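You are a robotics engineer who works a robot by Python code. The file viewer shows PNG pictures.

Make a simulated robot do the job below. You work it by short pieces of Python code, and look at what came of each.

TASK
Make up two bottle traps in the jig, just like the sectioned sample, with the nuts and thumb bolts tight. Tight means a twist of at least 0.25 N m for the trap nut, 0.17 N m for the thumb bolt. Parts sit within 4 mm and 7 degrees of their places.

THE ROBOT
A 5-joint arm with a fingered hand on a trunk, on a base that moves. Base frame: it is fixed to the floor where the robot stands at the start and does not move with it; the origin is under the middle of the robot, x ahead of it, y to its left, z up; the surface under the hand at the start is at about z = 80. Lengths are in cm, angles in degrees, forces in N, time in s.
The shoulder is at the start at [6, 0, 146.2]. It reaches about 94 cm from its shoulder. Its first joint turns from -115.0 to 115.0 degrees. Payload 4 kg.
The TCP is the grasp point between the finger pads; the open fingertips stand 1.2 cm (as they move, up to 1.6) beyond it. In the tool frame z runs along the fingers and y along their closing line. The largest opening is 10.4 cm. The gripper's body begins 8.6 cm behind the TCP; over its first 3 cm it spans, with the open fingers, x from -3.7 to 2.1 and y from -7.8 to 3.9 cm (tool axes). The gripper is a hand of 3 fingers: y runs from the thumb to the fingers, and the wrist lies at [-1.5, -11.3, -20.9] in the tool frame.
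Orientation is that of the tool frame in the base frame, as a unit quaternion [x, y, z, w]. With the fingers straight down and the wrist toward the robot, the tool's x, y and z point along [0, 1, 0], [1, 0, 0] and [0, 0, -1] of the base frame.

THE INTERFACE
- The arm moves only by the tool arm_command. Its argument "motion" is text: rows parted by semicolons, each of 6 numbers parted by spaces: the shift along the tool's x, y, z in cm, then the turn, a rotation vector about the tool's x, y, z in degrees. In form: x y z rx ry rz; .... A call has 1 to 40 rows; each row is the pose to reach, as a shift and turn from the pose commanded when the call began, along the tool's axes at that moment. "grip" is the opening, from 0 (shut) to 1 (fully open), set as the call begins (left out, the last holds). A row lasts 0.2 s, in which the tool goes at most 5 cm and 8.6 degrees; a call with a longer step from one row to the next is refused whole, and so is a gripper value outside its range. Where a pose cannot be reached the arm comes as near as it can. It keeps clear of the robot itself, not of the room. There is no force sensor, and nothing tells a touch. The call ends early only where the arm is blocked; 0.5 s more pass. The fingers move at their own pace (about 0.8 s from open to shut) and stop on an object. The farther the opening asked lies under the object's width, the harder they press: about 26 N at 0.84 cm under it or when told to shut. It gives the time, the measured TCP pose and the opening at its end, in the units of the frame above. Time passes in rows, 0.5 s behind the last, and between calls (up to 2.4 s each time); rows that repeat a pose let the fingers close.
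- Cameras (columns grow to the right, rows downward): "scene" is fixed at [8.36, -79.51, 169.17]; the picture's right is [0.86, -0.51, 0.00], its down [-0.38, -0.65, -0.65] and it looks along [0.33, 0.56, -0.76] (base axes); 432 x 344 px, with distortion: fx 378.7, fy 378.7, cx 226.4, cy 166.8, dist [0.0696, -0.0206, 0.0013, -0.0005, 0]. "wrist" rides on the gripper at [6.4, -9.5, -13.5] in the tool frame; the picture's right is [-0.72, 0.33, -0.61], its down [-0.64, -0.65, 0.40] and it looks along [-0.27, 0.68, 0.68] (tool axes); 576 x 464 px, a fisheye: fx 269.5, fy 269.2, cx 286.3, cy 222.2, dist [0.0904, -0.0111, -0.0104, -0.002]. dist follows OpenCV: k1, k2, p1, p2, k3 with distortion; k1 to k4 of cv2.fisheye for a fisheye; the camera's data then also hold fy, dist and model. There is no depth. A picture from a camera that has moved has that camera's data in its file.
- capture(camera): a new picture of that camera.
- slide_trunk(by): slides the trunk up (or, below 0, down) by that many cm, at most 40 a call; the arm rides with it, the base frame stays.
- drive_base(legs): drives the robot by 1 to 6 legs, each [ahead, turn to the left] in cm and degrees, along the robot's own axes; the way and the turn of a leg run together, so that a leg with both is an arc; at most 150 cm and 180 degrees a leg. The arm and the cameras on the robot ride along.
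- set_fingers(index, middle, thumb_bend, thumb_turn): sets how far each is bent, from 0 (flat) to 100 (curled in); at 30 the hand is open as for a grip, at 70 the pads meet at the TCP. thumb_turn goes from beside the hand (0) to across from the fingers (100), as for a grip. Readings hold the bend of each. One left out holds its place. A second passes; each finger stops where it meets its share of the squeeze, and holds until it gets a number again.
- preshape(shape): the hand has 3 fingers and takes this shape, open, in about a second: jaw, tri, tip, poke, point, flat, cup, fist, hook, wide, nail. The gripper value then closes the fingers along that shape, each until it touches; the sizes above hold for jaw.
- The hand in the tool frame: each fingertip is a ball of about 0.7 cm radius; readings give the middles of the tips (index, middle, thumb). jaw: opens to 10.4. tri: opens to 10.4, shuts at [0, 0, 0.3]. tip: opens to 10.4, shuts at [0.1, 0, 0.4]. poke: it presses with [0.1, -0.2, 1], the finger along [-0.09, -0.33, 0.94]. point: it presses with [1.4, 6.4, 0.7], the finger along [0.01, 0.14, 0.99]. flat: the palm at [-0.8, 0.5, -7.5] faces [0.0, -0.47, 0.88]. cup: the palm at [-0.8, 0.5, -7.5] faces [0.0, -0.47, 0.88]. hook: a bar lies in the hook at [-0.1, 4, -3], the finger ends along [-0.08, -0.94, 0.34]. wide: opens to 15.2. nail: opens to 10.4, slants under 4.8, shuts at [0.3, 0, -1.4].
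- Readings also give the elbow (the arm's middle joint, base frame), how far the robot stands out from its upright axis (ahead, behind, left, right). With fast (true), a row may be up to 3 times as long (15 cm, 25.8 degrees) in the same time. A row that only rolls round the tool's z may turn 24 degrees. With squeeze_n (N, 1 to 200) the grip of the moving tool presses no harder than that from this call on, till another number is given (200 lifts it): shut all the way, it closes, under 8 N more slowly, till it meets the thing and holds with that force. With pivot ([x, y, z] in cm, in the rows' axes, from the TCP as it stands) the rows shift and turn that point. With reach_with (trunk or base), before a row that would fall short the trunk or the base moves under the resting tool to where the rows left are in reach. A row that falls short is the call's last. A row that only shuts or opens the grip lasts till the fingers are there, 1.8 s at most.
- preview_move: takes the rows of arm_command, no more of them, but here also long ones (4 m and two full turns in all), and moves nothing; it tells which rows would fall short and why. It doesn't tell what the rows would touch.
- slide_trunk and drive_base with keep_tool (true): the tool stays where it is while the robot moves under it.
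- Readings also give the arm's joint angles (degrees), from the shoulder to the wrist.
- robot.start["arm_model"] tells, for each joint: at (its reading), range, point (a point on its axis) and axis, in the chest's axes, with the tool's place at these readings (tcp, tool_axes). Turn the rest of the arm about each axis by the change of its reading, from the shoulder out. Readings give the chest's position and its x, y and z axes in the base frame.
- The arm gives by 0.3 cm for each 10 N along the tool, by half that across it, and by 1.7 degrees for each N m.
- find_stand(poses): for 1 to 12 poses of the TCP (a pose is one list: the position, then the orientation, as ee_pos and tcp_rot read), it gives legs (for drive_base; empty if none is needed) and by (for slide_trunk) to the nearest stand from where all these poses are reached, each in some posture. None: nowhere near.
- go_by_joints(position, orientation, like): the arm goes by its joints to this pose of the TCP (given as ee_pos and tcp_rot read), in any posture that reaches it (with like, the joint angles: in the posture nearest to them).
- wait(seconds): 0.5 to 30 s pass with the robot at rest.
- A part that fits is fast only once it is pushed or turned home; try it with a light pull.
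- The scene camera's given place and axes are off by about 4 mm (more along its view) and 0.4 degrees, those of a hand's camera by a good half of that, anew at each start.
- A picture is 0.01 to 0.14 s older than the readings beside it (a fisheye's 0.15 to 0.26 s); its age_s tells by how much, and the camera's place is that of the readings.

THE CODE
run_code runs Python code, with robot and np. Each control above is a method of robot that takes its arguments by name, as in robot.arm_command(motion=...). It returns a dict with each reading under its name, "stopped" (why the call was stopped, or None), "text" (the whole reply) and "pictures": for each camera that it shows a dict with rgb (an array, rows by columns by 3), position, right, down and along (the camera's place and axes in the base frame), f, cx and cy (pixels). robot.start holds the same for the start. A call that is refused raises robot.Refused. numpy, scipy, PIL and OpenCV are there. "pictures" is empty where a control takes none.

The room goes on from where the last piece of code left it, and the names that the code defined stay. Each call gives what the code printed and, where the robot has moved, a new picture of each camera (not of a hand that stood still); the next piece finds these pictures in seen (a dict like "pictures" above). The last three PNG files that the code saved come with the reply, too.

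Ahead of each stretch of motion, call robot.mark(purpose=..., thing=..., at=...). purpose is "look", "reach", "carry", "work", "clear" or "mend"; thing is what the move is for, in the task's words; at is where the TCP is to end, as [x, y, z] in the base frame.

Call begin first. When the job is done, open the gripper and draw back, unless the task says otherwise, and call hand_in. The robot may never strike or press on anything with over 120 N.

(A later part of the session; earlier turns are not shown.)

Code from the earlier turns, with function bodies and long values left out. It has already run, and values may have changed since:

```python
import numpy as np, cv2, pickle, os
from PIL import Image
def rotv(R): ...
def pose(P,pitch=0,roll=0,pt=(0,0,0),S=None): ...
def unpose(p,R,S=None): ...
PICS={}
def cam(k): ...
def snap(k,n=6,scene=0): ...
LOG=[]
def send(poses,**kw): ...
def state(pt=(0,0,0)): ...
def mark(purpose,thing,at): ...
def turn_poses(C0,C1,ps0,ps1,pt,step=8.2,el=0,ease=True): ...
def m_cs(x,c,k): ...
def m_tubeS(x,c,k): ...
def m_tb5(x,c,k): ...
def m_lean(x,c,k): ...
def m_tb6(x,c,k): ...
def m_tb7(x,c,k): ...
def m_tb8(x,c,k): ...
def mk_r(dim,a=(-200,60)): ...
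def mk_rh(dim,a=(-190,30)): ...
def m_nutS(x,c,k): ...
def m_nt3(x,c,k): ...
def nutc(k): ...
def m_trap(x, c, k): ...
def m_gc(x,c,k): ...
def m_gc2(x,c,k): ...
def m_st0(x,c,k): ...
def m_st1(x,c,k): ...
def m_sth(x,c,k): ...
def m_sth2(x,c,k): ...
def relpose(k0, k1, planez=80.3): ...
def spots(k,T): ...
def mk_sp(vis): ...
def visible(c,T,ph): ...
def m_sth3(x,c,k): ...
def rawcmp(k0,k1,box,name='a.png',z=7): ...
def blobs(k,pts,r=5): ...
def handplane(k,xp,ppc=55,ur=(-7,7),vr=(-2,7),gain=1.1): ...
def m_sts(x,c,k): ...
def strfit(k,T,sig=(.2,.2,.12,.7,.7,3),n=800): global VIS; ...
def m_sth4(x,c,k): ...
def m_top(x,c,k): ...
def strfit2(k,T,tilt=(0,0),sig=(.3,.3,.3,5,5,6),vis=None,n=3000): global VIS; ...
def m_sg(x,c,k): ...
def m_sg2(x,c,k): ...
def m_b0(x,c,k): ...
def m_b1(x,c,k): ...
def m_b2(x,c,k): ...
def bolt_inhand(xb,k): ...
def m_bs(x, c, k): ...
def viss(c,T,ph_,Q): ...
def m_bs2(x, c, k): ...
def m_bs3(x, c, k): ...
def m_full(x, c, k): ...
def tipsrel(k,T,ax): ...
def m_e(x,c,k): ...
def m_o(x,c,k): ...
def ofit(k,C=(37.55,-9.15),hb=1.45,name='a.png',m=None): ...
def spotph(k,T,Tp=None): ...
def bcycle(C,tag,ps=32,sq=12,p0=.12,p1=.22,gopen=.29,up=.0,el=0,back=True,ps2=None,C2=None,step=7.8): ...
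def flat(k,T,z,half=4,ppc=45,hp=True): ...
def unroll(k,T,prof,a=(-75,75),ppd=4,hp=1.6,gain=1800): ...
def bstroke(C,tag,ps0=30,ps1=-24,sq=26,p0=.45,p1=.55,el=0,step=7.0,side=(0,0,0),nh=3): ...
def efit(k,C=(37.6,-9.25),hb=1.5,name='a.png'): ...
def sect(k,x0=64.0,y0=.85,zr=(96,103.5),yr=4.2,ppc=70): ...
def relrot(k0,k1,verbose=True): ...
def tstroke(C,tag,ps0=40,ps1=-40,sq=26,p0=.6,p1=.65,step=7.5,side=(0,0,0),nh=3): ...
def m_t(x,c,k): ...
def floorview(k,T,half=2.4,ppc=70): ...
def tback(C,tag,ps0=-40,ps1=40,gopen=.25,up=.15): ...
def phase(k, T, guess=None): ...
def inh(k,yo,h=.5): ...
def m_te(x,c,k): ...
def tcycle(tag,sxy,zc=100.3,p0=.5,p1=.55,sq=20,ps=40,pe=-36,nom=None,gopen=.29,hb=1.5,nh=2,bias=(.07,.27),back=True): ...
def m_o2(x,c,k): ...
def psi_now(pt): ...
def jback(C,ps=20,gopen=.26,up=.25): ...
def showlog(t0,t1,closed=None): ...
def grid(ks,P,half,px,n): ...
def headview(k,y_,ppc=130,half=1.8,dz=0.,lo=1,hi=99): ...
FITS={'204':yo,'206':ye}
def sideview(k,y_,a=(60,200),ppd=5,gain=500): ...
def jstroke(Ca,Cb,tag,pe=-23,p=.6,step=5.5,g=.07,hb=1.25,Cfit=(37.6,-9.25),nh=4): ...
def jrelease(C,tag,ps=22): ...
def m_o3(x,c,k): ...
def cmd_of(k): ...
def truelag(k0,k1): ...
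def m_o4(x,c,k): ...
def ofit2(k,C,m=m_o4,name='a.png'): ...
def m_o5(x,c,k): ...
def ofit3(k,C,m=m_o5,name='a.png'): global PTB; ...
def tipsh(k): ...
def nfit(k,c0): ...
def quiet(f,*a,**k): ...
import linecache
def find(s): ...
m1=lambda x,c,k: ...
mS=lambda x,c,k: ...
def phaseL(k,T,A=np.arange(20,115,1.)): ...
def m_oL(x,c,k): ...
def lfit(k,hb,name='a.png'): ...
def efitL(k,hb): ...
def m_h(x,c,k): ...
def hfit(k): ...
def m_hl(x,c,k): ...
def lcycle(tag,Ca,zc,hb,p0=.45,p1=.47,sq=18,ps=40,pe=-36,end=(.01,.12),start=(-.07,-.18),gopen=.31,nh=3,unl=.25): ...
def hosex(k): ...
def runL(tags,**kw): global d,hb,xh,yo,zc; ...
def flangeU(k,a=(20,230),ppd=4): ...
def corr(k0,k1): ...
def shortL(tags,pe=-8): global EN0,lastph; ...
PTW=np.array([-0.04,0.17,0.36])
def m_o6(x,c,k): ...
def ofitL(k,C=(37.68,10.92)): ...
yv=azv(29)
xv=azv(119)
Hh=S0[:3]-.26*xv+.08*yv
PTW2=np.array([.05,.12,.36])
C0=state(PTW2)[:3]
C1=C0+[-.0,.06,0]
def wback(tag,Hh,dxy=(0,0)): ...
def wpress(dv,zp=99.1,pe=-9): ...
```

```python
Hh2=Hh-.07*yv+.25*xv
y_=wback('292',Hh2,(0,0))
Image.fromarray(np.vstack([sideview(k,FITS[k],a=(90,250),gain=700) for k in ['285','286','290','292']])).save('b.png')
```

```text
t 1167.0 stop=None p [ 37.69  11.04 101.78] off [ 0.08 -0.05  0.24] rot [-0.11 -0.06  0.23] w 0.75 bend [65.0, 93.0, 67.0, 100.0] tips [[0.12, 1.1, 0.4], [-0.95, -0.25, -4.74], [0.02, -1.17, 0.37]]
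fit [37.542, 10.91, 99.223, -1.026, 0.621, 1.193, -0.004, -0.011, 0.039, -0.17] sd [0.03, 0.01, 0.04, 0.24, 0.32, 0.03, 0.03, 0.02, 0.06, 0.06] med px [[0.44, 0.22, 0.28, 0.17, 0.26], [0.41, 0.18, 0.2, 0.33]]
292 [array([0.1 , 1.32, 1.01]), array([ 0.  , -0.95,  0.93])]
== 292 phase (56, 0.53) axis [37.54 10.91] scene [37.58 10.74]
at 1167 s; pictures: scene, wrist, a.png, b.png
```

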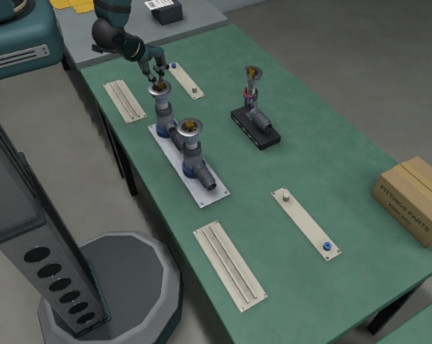

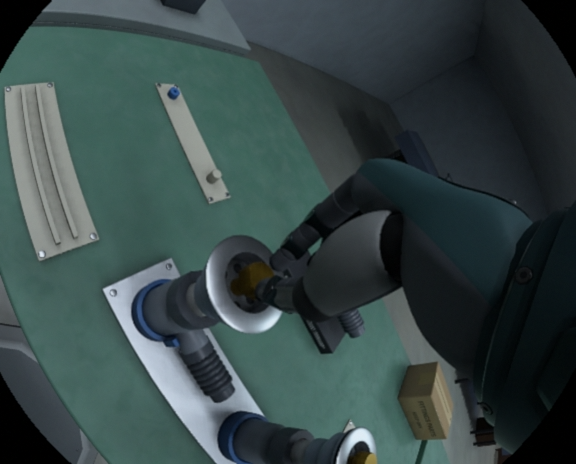

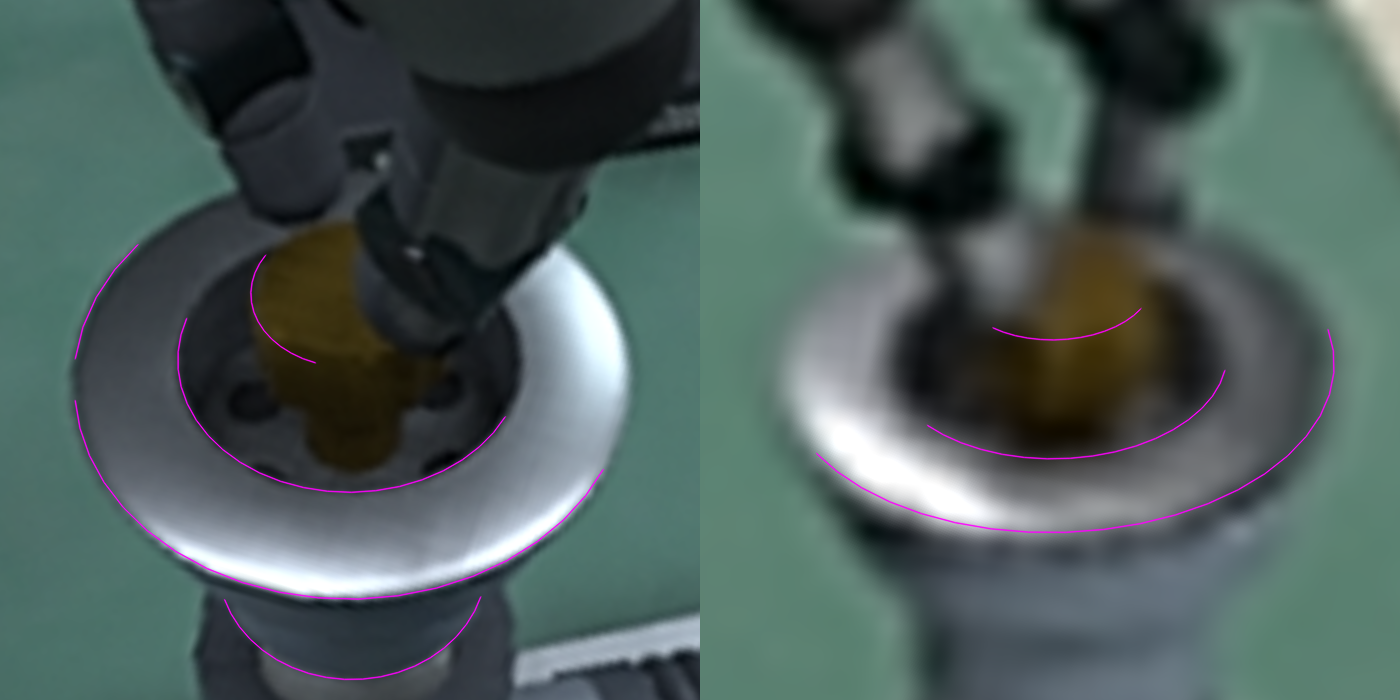

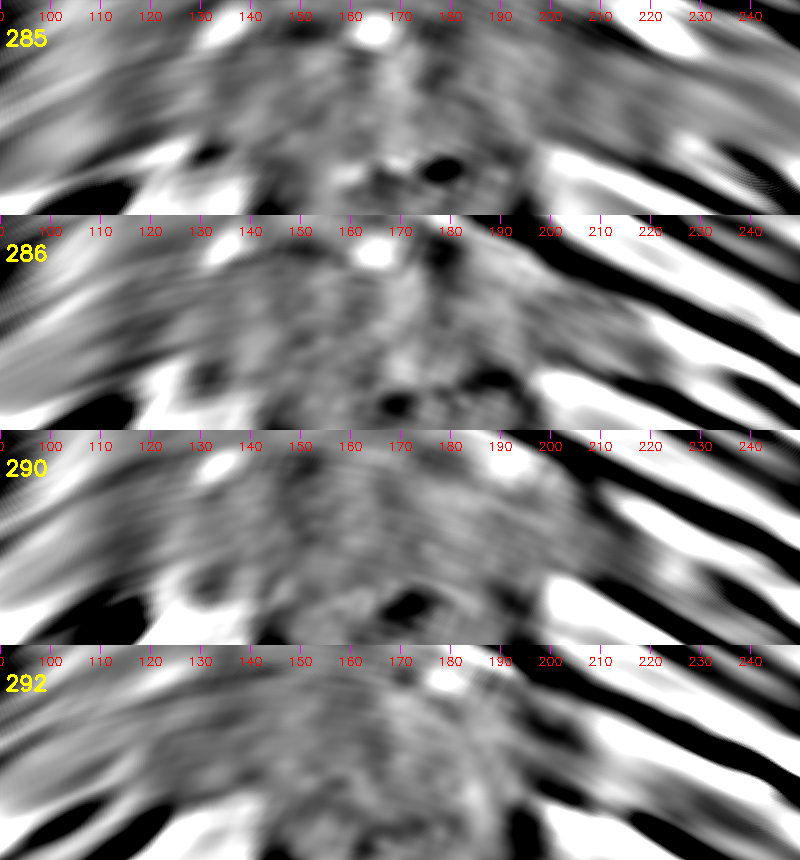

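```python
r=wpress(-.06*yv+.1*xv,pe=-12)
snap('293',10,scene=12); y_=ofitL('293')
Image.fromarray(np.hstack([floorview(k,FITS[k]) for k in ['291','292','293']])).save('b.png')
```

```text
t 1170.8 stop=None p [ 37.27  11.05 101.24] off [-0.08 -0.05  1.84] rot [ 0.1  -0.47  0.26] w 1.16 bend [66.0, 93.0, 65.0, 100.0] tips [[0.1, 1.2, 0.39], [-0.95, -0.25, -4.74], [-0.01, -1.21, 0.16]]
fit [37.486, 11.165, 99.236, -1.812, 0.334, 1.185, -0.009, -0.007, -0.003, -0.184] sd [0.02, 0.01, 0.04, 0.27, 0.34, 0.03, 0.03, 0.02, 0.05, 0.06] med px [[0.34, 0.34, 0.38, 0.11, 0.36], [0.12, 0.09, 0.26, 0.1]]
293 [array([0.05, 1.03, 0.52]), array([-0.09, -1.39,  0.59])]
== 293 phase (52, 0.7) axis [37.49 11.16] scene [37.48 10.98]
at 1171 s; pictures: scene, wrist, a.png, b.png
```

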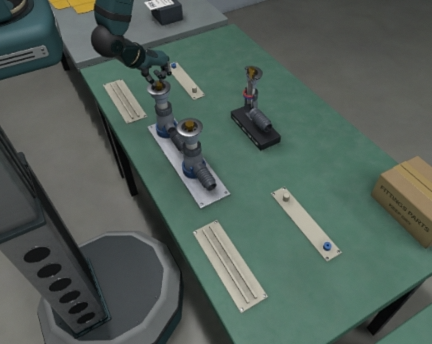

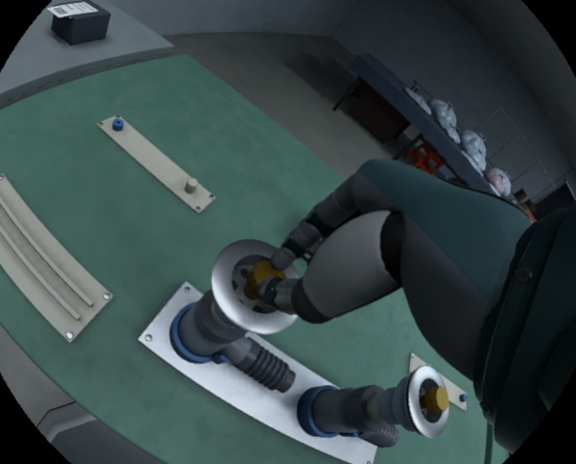

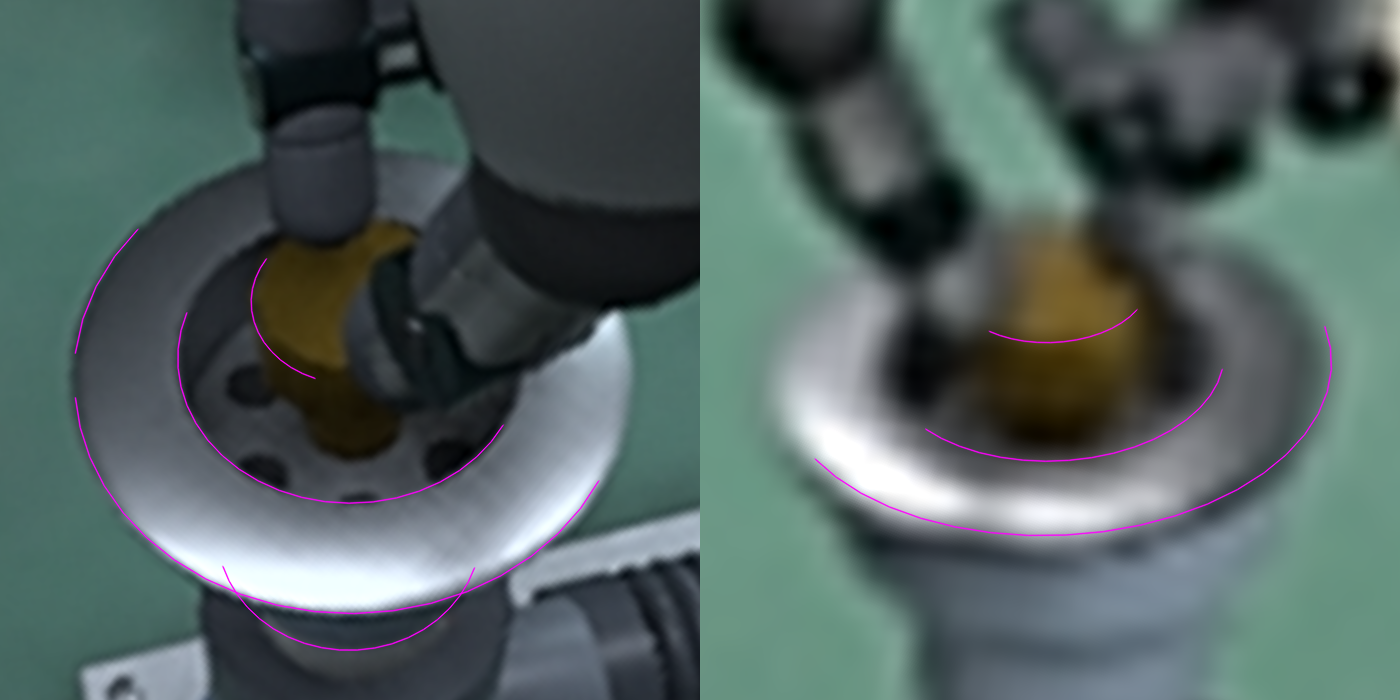

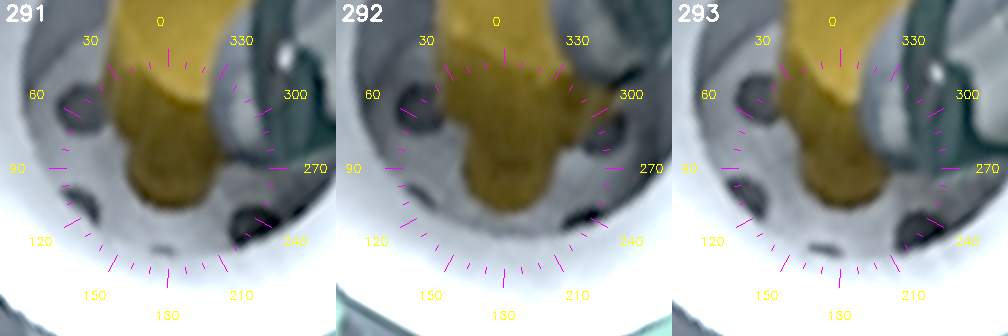

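```python
C0=state(PTW2)[:3]; C1=C0+[.15,-.17,0]
r=send(turn_poses(C0,C1,psi_now(PTW2),-28,PTW2,step=3.5,el=-3))
snap('294',10,scene=12); y_=ofitL('294')
Image.fromarray(np.hstack([floorview(k,FITS[k]) for k in ['292','293','294']])).save('b.png')
```

```text
t 1172.7 stop=None p [ 37.44  11.01 101.27] off [-0.02  0.12  1.9 ] rot [ 0.43 -1.1   0.34] w 1.06 bend [69.0, 93.0, 66.0, 98.0] tips [[0.16, 0.94, 0.24], [-0.95, -0.25, -4.74], [0.53, -1.26, 0.35]]
fit [37.312, 11.548, 99.224, -0.794, -0.212, 1.193, -0.003, -0.008, 0.088, -0.214] sd [0.02, 0.01, 0.04, 0.35, 0.35, 0.04, 0.03, 0.02, 0.05, 0.06] med px [[0.43, 0.14, 0.34, 0.15, 0.65], [0.32, 0.11, 0.27, 0.35]]
294 [array([-0.26,  1.19,  0.76]), array([ 0.13, -1.01,  0.64])]
== 294 phase (40, 0.92) axis [37.31 11.55] scene [37.4  11.33]
at 1173 s; pictures: scene, wrist, a.png, b.png
```

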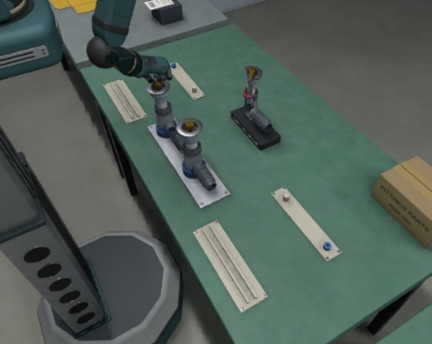

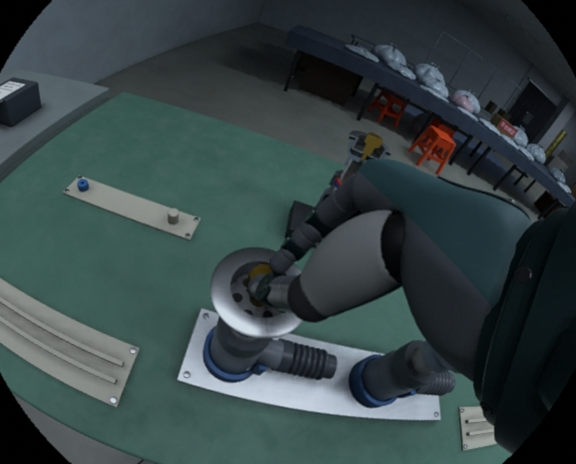

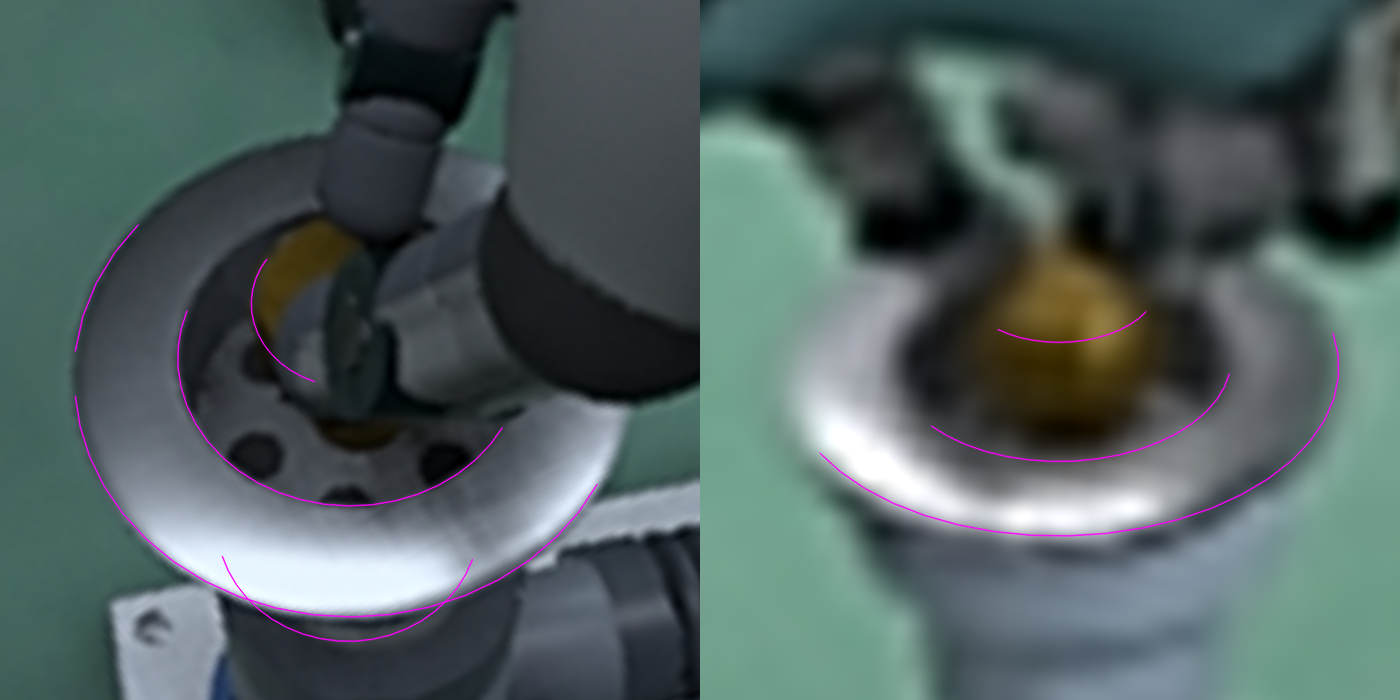

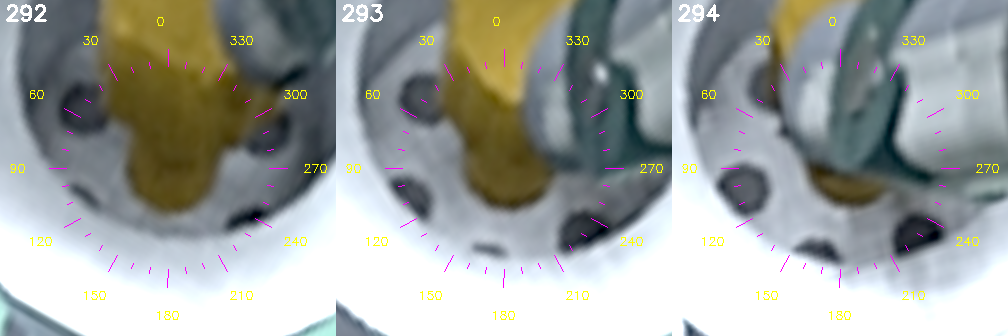

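```python
S0=state(PTW); v=S0[3:]; E=S0[:2]+[.2,-.45]
Hh3=Hh+.02*yv+.12*xv
P=[pose(np.r_[S0[:2]+(E-S0[:2])*f,z],*v,PTW) for f,z in ((.15,99.5),(.45,99.9),(.75,100.25),(1,100.5),(1,100.9),(1,101.45))]
P+=turn_poses(np.r_[E,101.55],np.r_[Hh3[:2],101.4],psi_now(PTW),10,PTW,step=8,el=-3)
r=send(P+[pose(Hh3,*unpose(*P[-1])[1:3],PTW)])
snap('295',12,scene=12); y_=ofitL('295')
Image.fromarray(np.vstack([sideview(k,FITS[k],a=(90,250),gain=700) for k in ['286','290','292','295']])).save('b.png')
```

```text
t 1175.8 stop=None p [ 37.73  10.92 101.66] off [-0.02 -0.1   0.12] rot [-0.17 -0.11  0.03] w 0.84 bend [66.0, 93.0, 67.0, 100.0] tips [[0.06, 1.1, 0.36], [-0.95, -0.25, -4.74], [-0.1, -1.27, 0.36]]
fit [37.651, 11.058, 99.2, -0.983, 0.471, 1.195, -0.0, -0.011, -0.011, -0.196] sd [0.03, 0.01, 0.04, 0.24, 0.29, 0.04, 0.03, 0.02, 0.06, 0.06] med px [[0.51, 0.34, 0.33, 0.19, 0.22], [0.53, 0.23, 0.34, 0.17]]
295 [array([-0.16,  1.14,  0.96]), array([-0.32, -1.22,  0.85])]
== 295 phase (49, 0.48) axis [37.65 11.06] scene [37.64 10.86]
at 1176 s; pictures: scene, wrist, a.png, b.png
```

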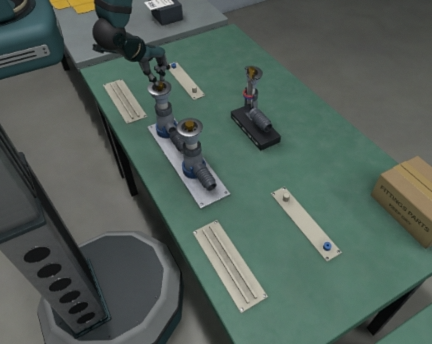

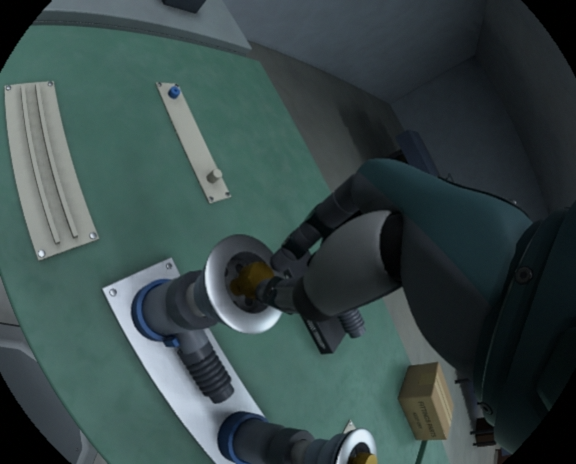

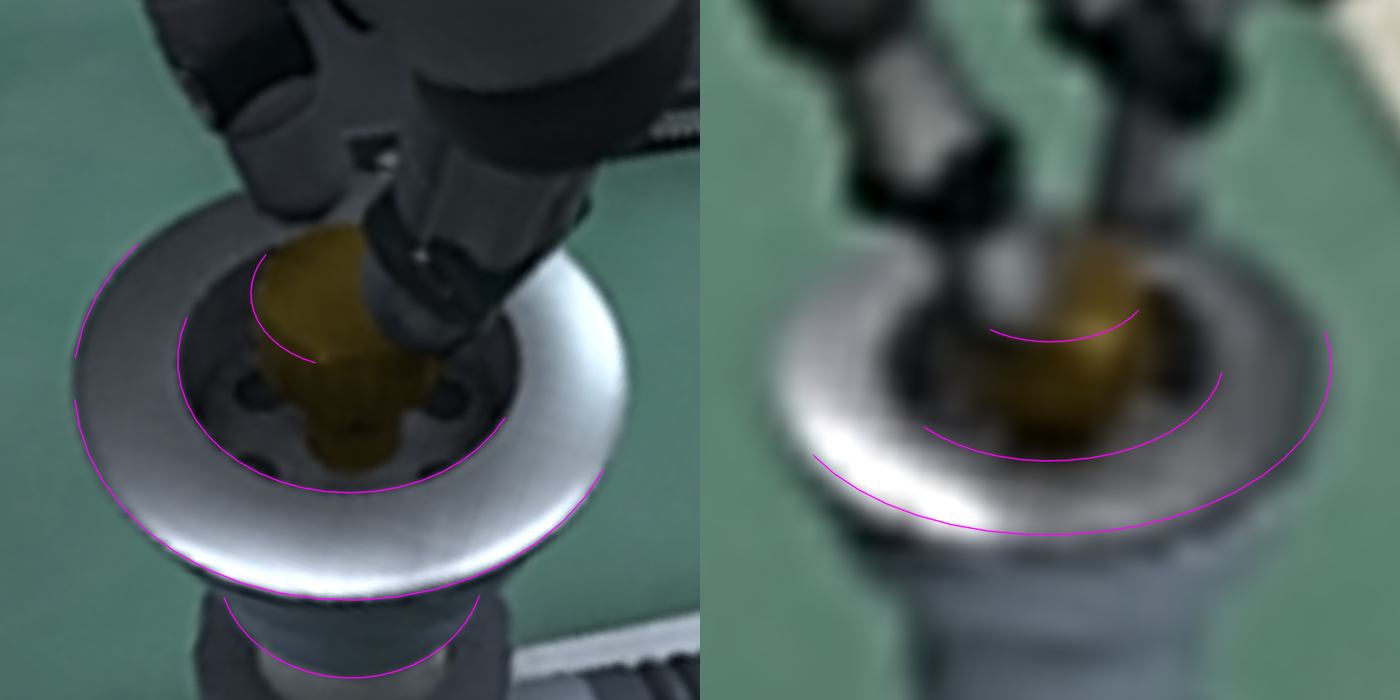

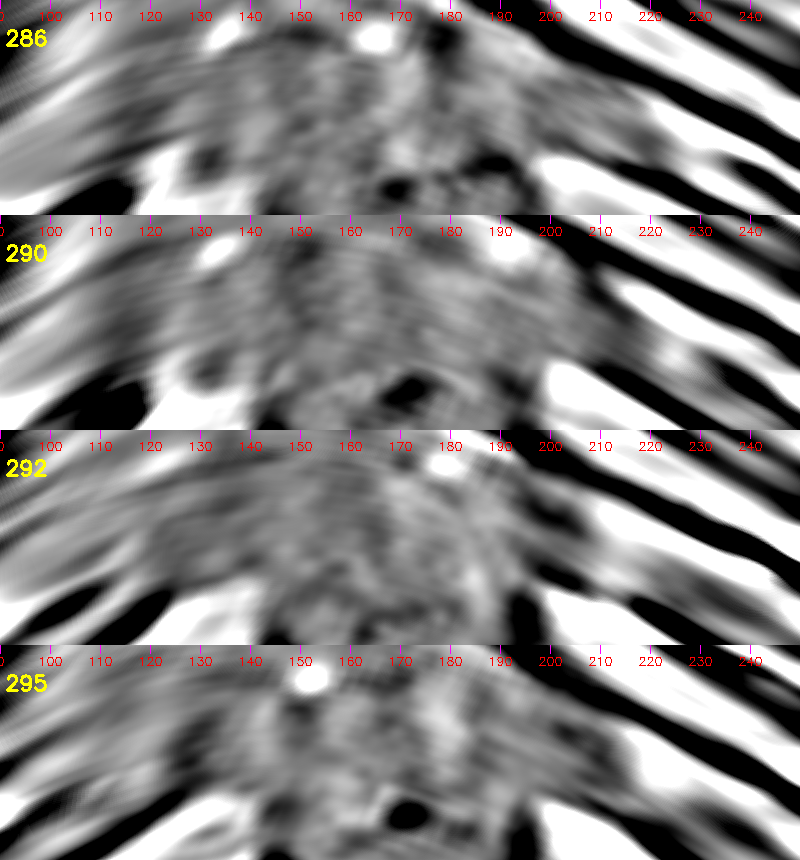

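```python
def wpress(dv,zp=99.08,pe=-9,back=.06,drift=(-.0,-.05)):
    S0=state(PTW); v=S0[3:]; A=S0[:3]+dv; Cw=A-back*yv; Cw[2]=zp
    P=[pose(A,*v,PTW)]*2+[pose(np.r_[A[:2]+(Cw[:2]-A[:2])*f,z],*v,PTW) for f,z in ((0,100.9),(.2,100.5),(.4,100.1),(.65,99.7),(.85,99.35),(1,zp))]
    C0=P[-1][0]+P[-1][1]@PTW2
    return send(P+turn_poses(C0,C0+[drift[0],drift[1],-.03],10,pe,PTW2,step=3.5,el=-3))
r=wpress(.12*yv+.13*xv,pe=-10,drift=(0,-.12))
snap('296',10,scene=12); y_=ofitL('296')
Image.fromarray(np.hstack([floorview(k,FITS[k]) for k in ['293','295','296']])).save('b.png')
```

```text
t 1179.5 stop=None p [ 37.55  10.94 101.35] off [-0.19 -0.06  1.97] rot [-0.16 -0.32  0.62] w 0.66 bend [66.0, 93.0, 67.0, 100.0] tips [[0.16, 1.05, 0.43], [-0.95, -0.25, -4.74], [-0.16, -0.97, 0.32]]
fit [37.667, 11.099, 99.236, -1.225, 0.491, 1.181, -0.009, -0.029, -0.052, -0.154] sd [0.02, 0.01, 0.04, 0.26, 0.38, 0.04, 0.03, 0.02, 0.06, 0.06] med px [[0.44, 0.29, 0.35, 0.11, 0.28], [0.4, 0.15, 0.33, 0.07]]
296 [array([0.05, 0.96, 0.59]), array([-0.28, -1.06,  0.54])]
== 296 phase (42, 0.72) axis [37.67 11.1 ] scene [37.61 10.95]
at 1179 s; pictures: scene, wrist, a.png, b.png
```

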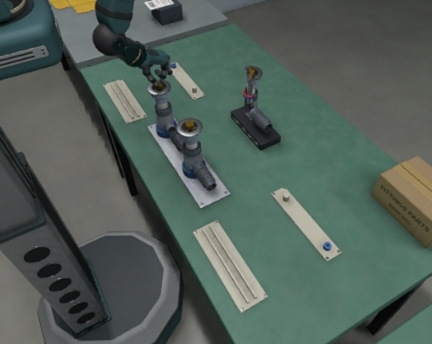

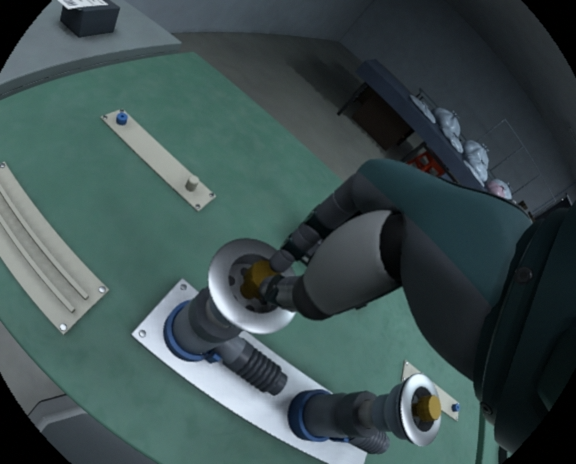

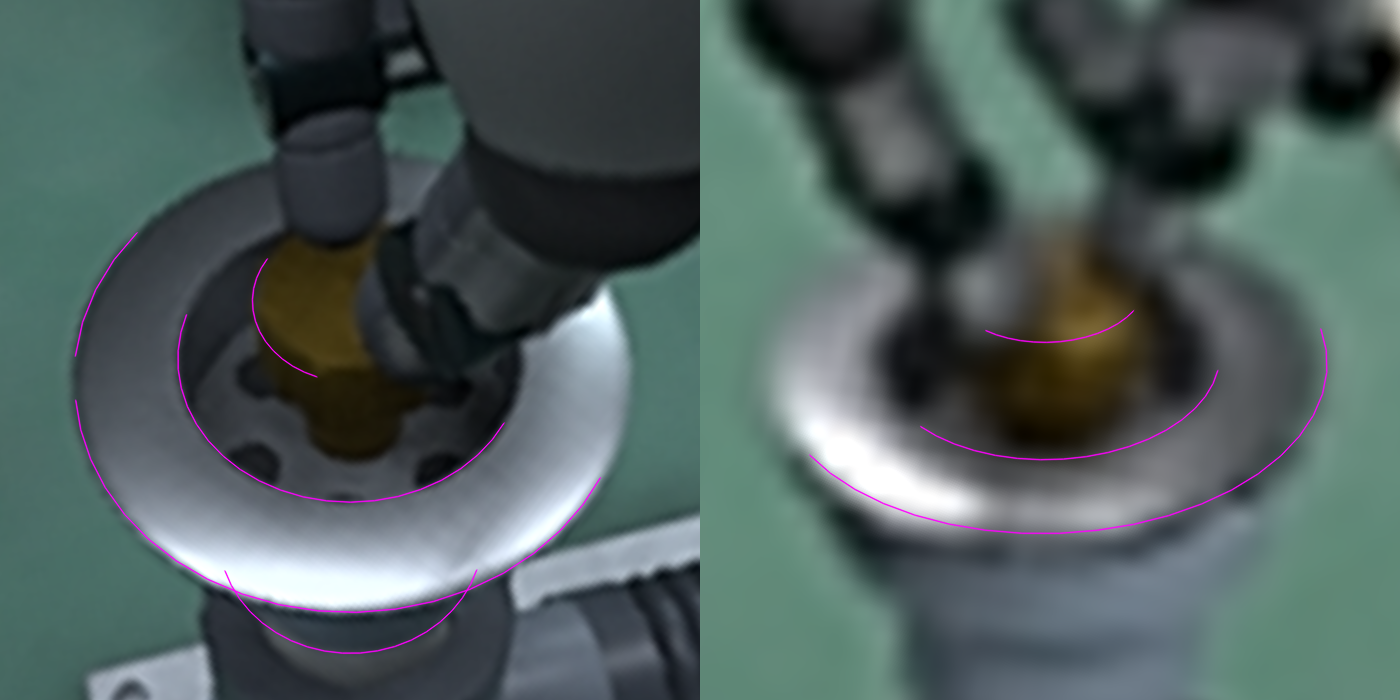

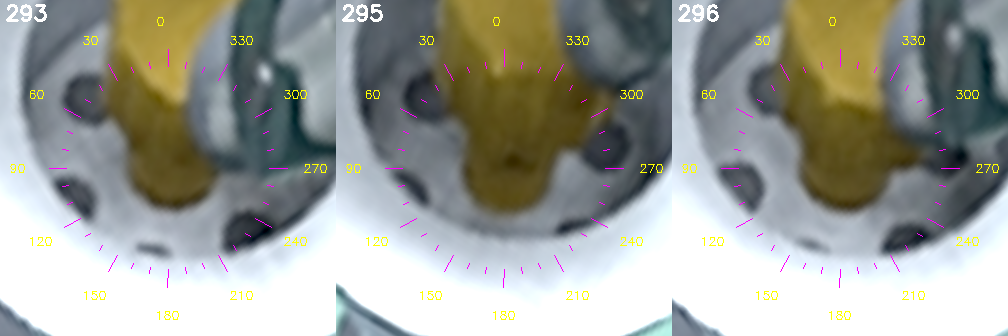

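```python
import inspect
import os
SRC={int(k[4:]):''.join(linecache.cache[k][2]) for k in linecache.cache if k.startswith('code')}
ks=sorted(SRC); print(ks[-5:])
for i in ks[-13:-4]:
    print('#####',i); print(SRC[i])
Image.fromarray(np.hstack([cv2.resize(cam('296')['rgb'],None,fx=1.6,fy=1.6,interpolation=cv2.INTER_CUBIC)[:742], cv2.resize(cam('s296')['rgb'],(932,742),interpolation=cv2.INTER_CUBIC)])).save('a.png')
```

```text
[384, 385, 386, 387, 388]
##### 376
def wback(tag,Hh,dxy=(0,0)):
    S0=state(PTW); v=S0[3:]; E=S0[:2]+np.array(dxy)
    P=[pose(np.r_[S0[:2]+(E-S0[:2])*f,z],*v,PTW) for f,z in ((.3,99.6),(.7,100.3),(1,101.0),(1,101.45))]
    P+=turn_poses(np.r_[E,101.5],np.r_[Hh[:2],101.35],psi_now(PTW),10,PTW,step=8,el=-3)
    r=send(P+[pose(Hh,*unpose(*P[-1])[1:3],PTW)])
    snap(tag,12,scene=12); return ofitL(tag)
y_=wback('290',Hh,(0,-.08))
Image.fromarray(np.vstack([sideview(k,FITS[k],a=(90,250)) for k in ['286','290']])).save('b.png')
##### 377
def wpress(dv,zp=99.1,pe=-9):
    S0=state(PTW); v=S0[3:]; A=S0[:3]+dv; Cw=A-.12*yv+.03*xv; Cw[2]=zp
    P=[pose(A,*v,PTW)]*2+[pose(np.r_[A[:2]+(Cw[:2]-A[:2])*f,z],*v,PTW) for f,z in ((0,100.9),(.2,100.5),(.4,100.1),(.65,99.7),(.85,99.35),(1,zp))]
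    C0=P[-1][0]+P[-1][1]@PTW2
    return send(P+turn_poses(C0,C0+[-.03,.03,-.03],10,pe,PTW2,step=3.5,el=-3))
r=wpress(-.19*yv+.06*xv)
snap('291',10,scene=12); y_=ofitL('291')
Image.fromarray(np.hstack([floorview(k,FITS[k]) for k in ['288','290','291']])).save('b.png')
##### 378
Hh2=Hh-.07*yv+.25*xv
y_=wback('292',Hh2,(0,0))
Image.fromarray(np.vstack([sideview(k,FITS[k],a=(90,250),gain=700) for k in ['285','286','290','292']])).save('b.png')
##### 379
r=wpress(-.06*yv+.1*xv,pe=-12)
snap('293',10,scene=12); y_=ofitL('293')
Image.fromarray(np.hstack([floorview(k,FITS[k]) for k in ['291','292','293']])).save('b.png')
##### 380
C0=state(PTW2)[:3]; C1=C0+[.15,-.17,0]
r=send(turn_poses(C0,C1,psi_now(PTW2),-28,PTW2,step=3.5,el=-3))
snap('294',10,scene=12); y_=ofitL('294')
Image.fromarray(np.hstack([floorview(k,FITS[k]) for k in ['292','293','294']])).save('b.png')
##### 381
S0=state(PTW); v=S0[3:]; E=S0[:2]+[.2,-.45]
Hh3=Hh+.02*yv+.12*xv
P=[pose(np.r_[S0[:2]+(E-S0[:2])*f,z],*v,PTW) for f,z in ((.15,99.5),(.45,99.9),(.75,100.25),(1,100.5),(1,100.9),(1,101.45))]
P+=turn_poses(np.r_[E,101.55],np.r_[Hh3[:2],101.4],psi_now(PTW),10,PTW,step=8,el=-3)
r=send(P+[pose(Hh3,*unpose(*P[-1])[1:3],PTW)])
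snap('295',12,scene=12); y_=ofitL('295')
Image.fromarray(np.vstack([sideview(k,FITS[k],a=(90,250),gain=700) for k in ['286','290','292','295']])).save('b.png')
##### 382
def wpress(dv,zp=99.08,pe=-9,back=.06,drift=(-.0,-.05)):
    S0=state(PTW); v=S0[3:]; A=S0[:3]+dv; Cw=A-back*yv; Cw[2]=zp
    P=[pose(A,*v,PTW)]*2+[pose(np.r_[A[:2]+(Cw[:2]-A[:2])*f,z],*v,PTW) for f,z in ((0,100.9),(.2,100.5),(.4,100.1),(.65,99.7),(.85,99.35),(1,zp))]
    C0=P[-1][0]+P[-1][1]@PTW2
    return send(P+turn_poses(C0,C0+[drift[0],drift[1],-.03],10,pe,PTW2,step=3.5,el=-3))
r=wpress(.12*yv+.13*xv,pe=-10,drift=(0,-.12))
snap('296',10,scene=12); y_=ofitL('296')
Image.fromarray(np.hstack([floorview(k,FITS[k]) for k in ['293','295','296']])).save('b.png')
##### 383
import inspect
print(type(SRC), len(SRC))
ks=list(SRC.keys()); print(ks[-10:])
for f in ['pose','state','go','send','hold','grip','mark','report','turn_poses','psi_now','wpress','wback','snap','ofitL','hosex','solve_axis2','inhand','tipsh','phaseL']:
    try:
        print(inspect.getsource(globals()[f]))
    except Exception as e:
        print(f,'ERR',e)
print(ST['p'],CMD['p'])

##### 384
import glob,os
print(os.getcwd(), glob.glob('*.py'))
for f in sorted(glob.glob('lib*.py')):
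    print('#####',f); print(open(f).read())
at 1179 s; pictures: a.png
```

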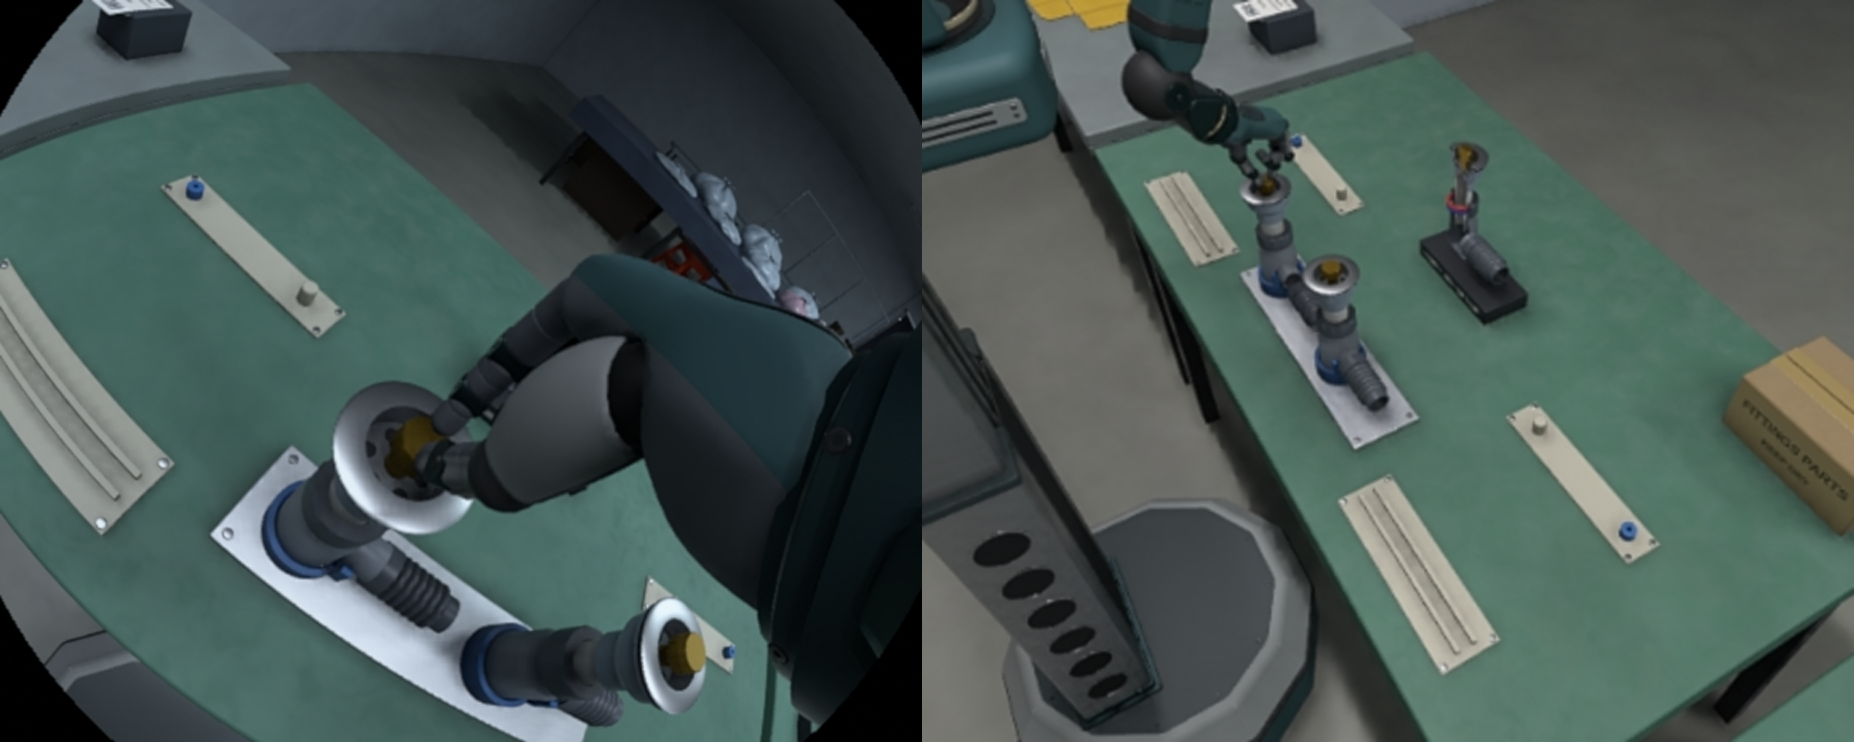

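```python
C0=state(PTW2)[:3]; mark('work','thumb bolt',C0+[0,-.2,0])
r=send(turn_poses(C0,C0+[0.03,-.22,0],psi_now(PTW2),-25,PTW2,step=3.5,el=-3))
snap('297',10,scene=12); y_=ofitL('297')
Image.fromarray(np.hstack([floorview(k,FITS[k]) for k in ['295','296','297']])).save('b.png')
```

```text
t 1181.4 stop=None p [ 37.45  10.88 101.36] off [-0.28  0.14  2.01] rot [-0.12 -0.73  0.33] w 0.84 bend [67.0, 93.0, 68.0, 99.0] tips [[0.06, 1.1, 0.35], [-0.95, -0.25, -4.74], [0.37, -0.98, 0.26]]
fit [37.644, 11.624, 99.233, -0.417, -0.274, 1.194, 0.004, -0.023, 0.01, -0.194] sd [0.02, 0.01, 0.04, 0.31, 0.35, 0.03, 0.03, 0.02, 0.05, 0.06] med px [[0.59, 0.06, 0.44, 0.13, 0.61], [0.22, 0.21, 0.31, 0.2]]
297 [array([-0.59,  1.03,  0.69]), array([-0.32, -1.05,  0.74])]
== 297 phase (33, 0.93) axis [37.64 11.62] scene [37.65 11.43]
at 1181 s; pictures: scene, wrist, a.png, b.png
```

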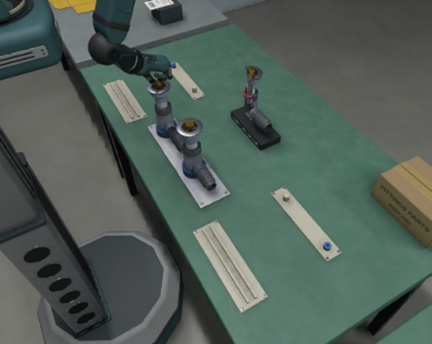

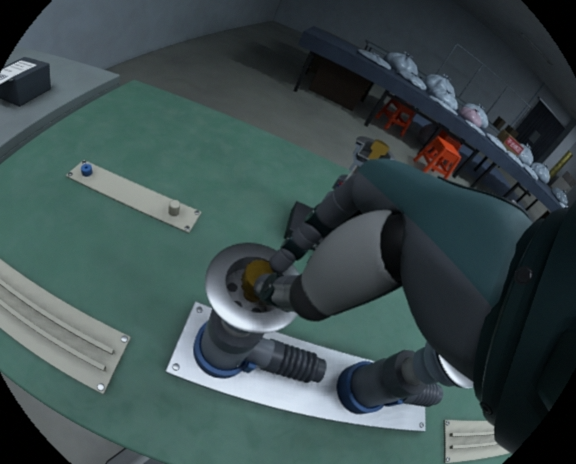

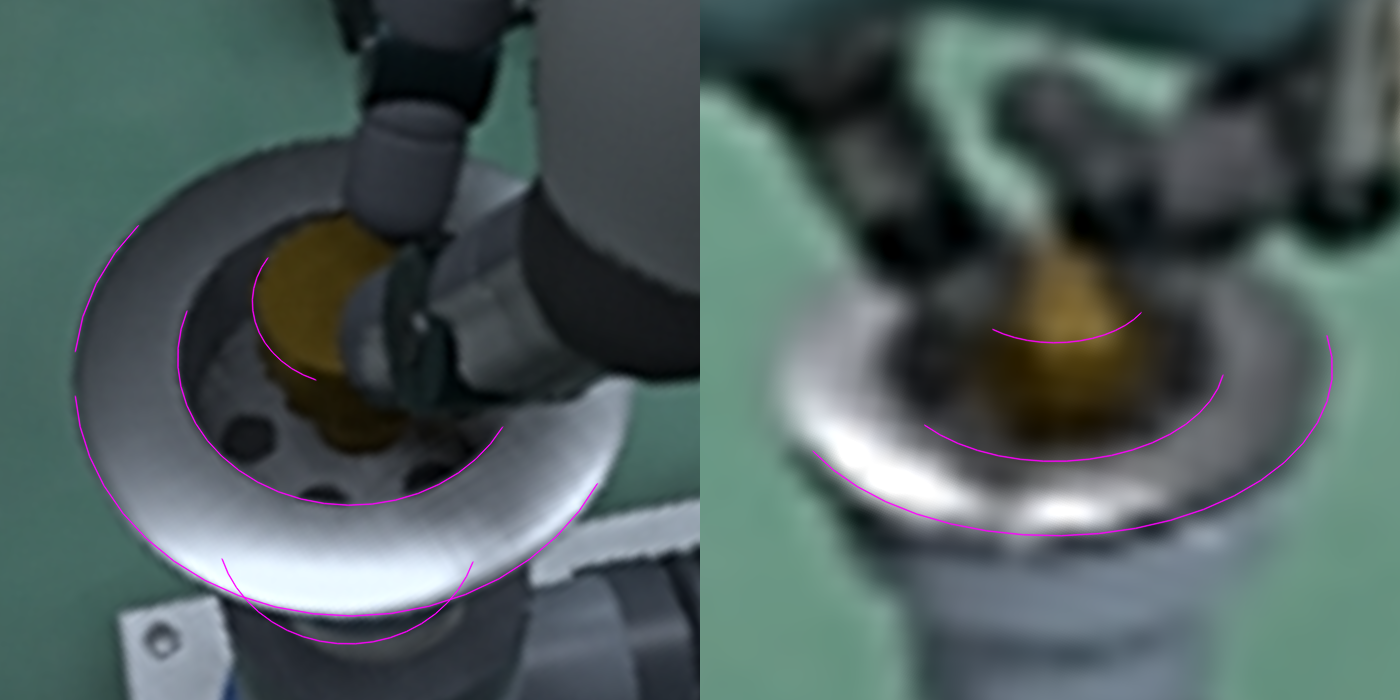

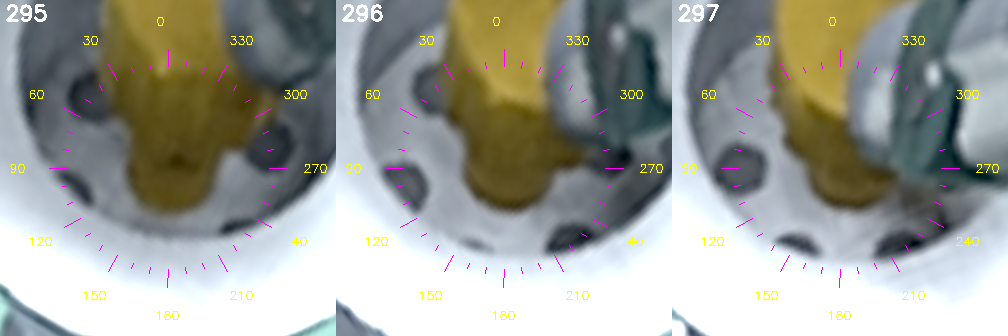

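```python
for k in ['290','291','292','293','294','295','296','297']:
    y=FITS[k]; print(k,y[:3].round(2),(y[:2]+y[8:]).round(2),PICS[k]['st']['p'])
print(state(PTW),psi_now(PTW))
for k in ['226','227','228','229','230']:
    y=FITS[k]; print(k,y[:3].round(2),y[3:].round(2),PICS[k]['st']['p'])
```

```text
290 [37.57 10.81 99.22] [37.59 10.72] [ 37.85  10.83 101.55]
291 [37.57 10.99 99.23] [37.58 10.79] [ 37.42  10.76 101.19]
292 [37.54 10.91 99.22] [37.58 10.74] [ 37.69  11.04 101.78]
293 [37.49 11.16 99.24] [37.48 10.98] [ 37.27  11.05 101.24]
294 [37.31 11.55 99.22] [37.4  11.33] [ 37.44  11.01 101.27]
295 [37.65 11.06 99.2 ] [37.64 10.86] [ 37.73  10.92 101.66]
296 [37.67 11.1  99.24] [37.61 10.95] [ 37.55  10.94 101.35]
297 [37.64 11.62 99.23] [37.65 11.43] [ 37.45  10.88 101.36]
[37.93 10.8  99.01 -6.71 28.  ] -24.624005388156426
226 [37.72 -9.11 99.24] [-1.41  0.08  1.19 -0.01 -0.01  0.01 -0.17] [ 37.15  -9.05 101.31]
227 [37.61 -9.06 99.23] [-0.7   0.57  1.2  -0.01 -0.04  0.01 -0.19] [ 37.42  -9.13 101.65]
228 [37.64 -9.06 99.24] [-0.46  0.28  1.19 -0.   -0.02 -0.01 -0.22] [ 37.61  -9.11 101.46]
229 [38.03 -8.57 99.3 ] [-0.04  0.14  1.22 -0.   -0.02 -0.09 -0.01] [ 37.61  -8.93 101.45]
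230 [37.57 -9.11 99.24] [-1.34 -0.11  1.19 -0.02 -0.03  0.05 -0.16] [ 37.38  -9.66 103.67]
at 1181 s; pictures: none, as the robot has not moved
```

```python
S0=state(PTW); v=S0[3:]; E=S0[:2]+[-.02,-.64]
mark('clear','thumb bolt',[E[0],E[1],103.3])
P=[pose(np.r_[S0[:2]+(E-S0[:2])*f,z],*v,PTW) for f,z in ((.15,99.5),(.45,99.9),(.75,100.25),(1,100.5),(1,100.8),(1,101.3),(1,102.2),(1,103.0),(1,103.3))]
r=send(P+[P[-1]])
snap('298',12,scene=12); y_=ofitL('298')
for c_,s_ in LOG:
    d=s_['p']-c_['p']
    if d[2]>1.2:
        y=c_['R'][:,1]
        print(round(s_['t']),c_['p'].round(2),d.round(2),rotv(s_['R']@c_['R'].T).round(2),'az',round(np.degrees(np.arctan2(y[1],y[0])),1))
```

```text
t 1184.5 stop=None p [ 37.66  10.12 103.71] off [-0.05  0.01  0.07] rot [-0.36 -0.17  0.05] w 0.88 bend [66.0, 93.0, 66.0, 100.0] tips [[0.06, 1.1, 0.35], [-0.95, -0.25, -4.74], [0.0, -1.27, 0.34]]
fit [37.687, 11.141, 99.206, -1.113, -0.847, 1.185, -0.008, -0.002, -0.016, -0.27] sd [0.02, 0.01, 0.04, 0.4, 0.46, 0.04, 0.03, 0.02, 0.05, 0.06] med px [[0.74, 0.18, 0.43, 0.13, 0.74], [0.24, 0.18, 0.14, 0.12]]
298 [array([-0.82,  1.27,  3.07]), array([-0.88, -1.1 ,  2.93])]
== 298 phase (29, 1.02) axis [37.69 11.14] scene [37.67 10.87]
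323 [37.63 -8.9  98.45] [0.1  0.07 1.3 ] [ 0.11 -0.35 -0.09] az -18.5
607 [ 48.36 -16.64  83.57] [ 2.2  -1.8   1.38] [-0.76 -1.14 -0.98] az -20.8
879 [37.59 -9.3  99.95] [ 0.1  -0.1   1.21] [-0.22 -0.31 -0.21] az -6.5
894 [37.36 -9.07 99.39] [0.07 0.02 1.76] [-0.34 -0.93 -0.01] az -7.9
896 [37.37 -9.09 99.4 ] [ 0.13 -0.01  1.84] [-0.23 -0.51  0.32] az -26.9
898 [37.34 -9.11 99.39] [-0.19  0.06  1.92] [-0.51 -0.62  0.23] az -46.6
904 [37.42 -9.04 99.19] [ 0.19 -0.07  2.27] [-0.12 -0.25 -0.08] az -8.7
907 [37.48 -9.06 99.47] [0.13 0.13 1.98] [-0.15 -0.65  0.24] az -34.5
1154 [37.67 10.87 99.54] [-0.04 -0.08  1.64] [ 0.01 -1.11  0.03] az 26.5
1156 [37.64 10.86 99.4 ] [-0.09 -0.06  1.85] [ 0.02 -1.01  0.21] az 7.4
1158 [37.59 10.87 99.36] [-0.24 -0.22  1.86] [-0.15 -0.72  0.35] az -12.6
1165 [37.44 10.82 99.4 ] [-0.02 -0.06  1.79] [-0.06 -0.77  0.19] az 7.4
1171 [37.35 11.1  99.4 ] [-0.08 -0.05  1.84] [ 0.1  -0.47  0.26] az 4.8
1173 [37.46 10.89 99.37] [-0.02  0.12  1.9 ] [ 0.43 -1.1   0.34] az -11.1
1180 [37.74 11.   99.38] [-0.19 -0.06  1.97] [-0.16 -0.32  0.62] az 6.8
1181 [37.73 10.74 99.35] [-0.28  0.14  2.01] [-0.12 -0.73  0.33] az -8.0
at 1185 s; pictures: scene, wrist, a.png
```

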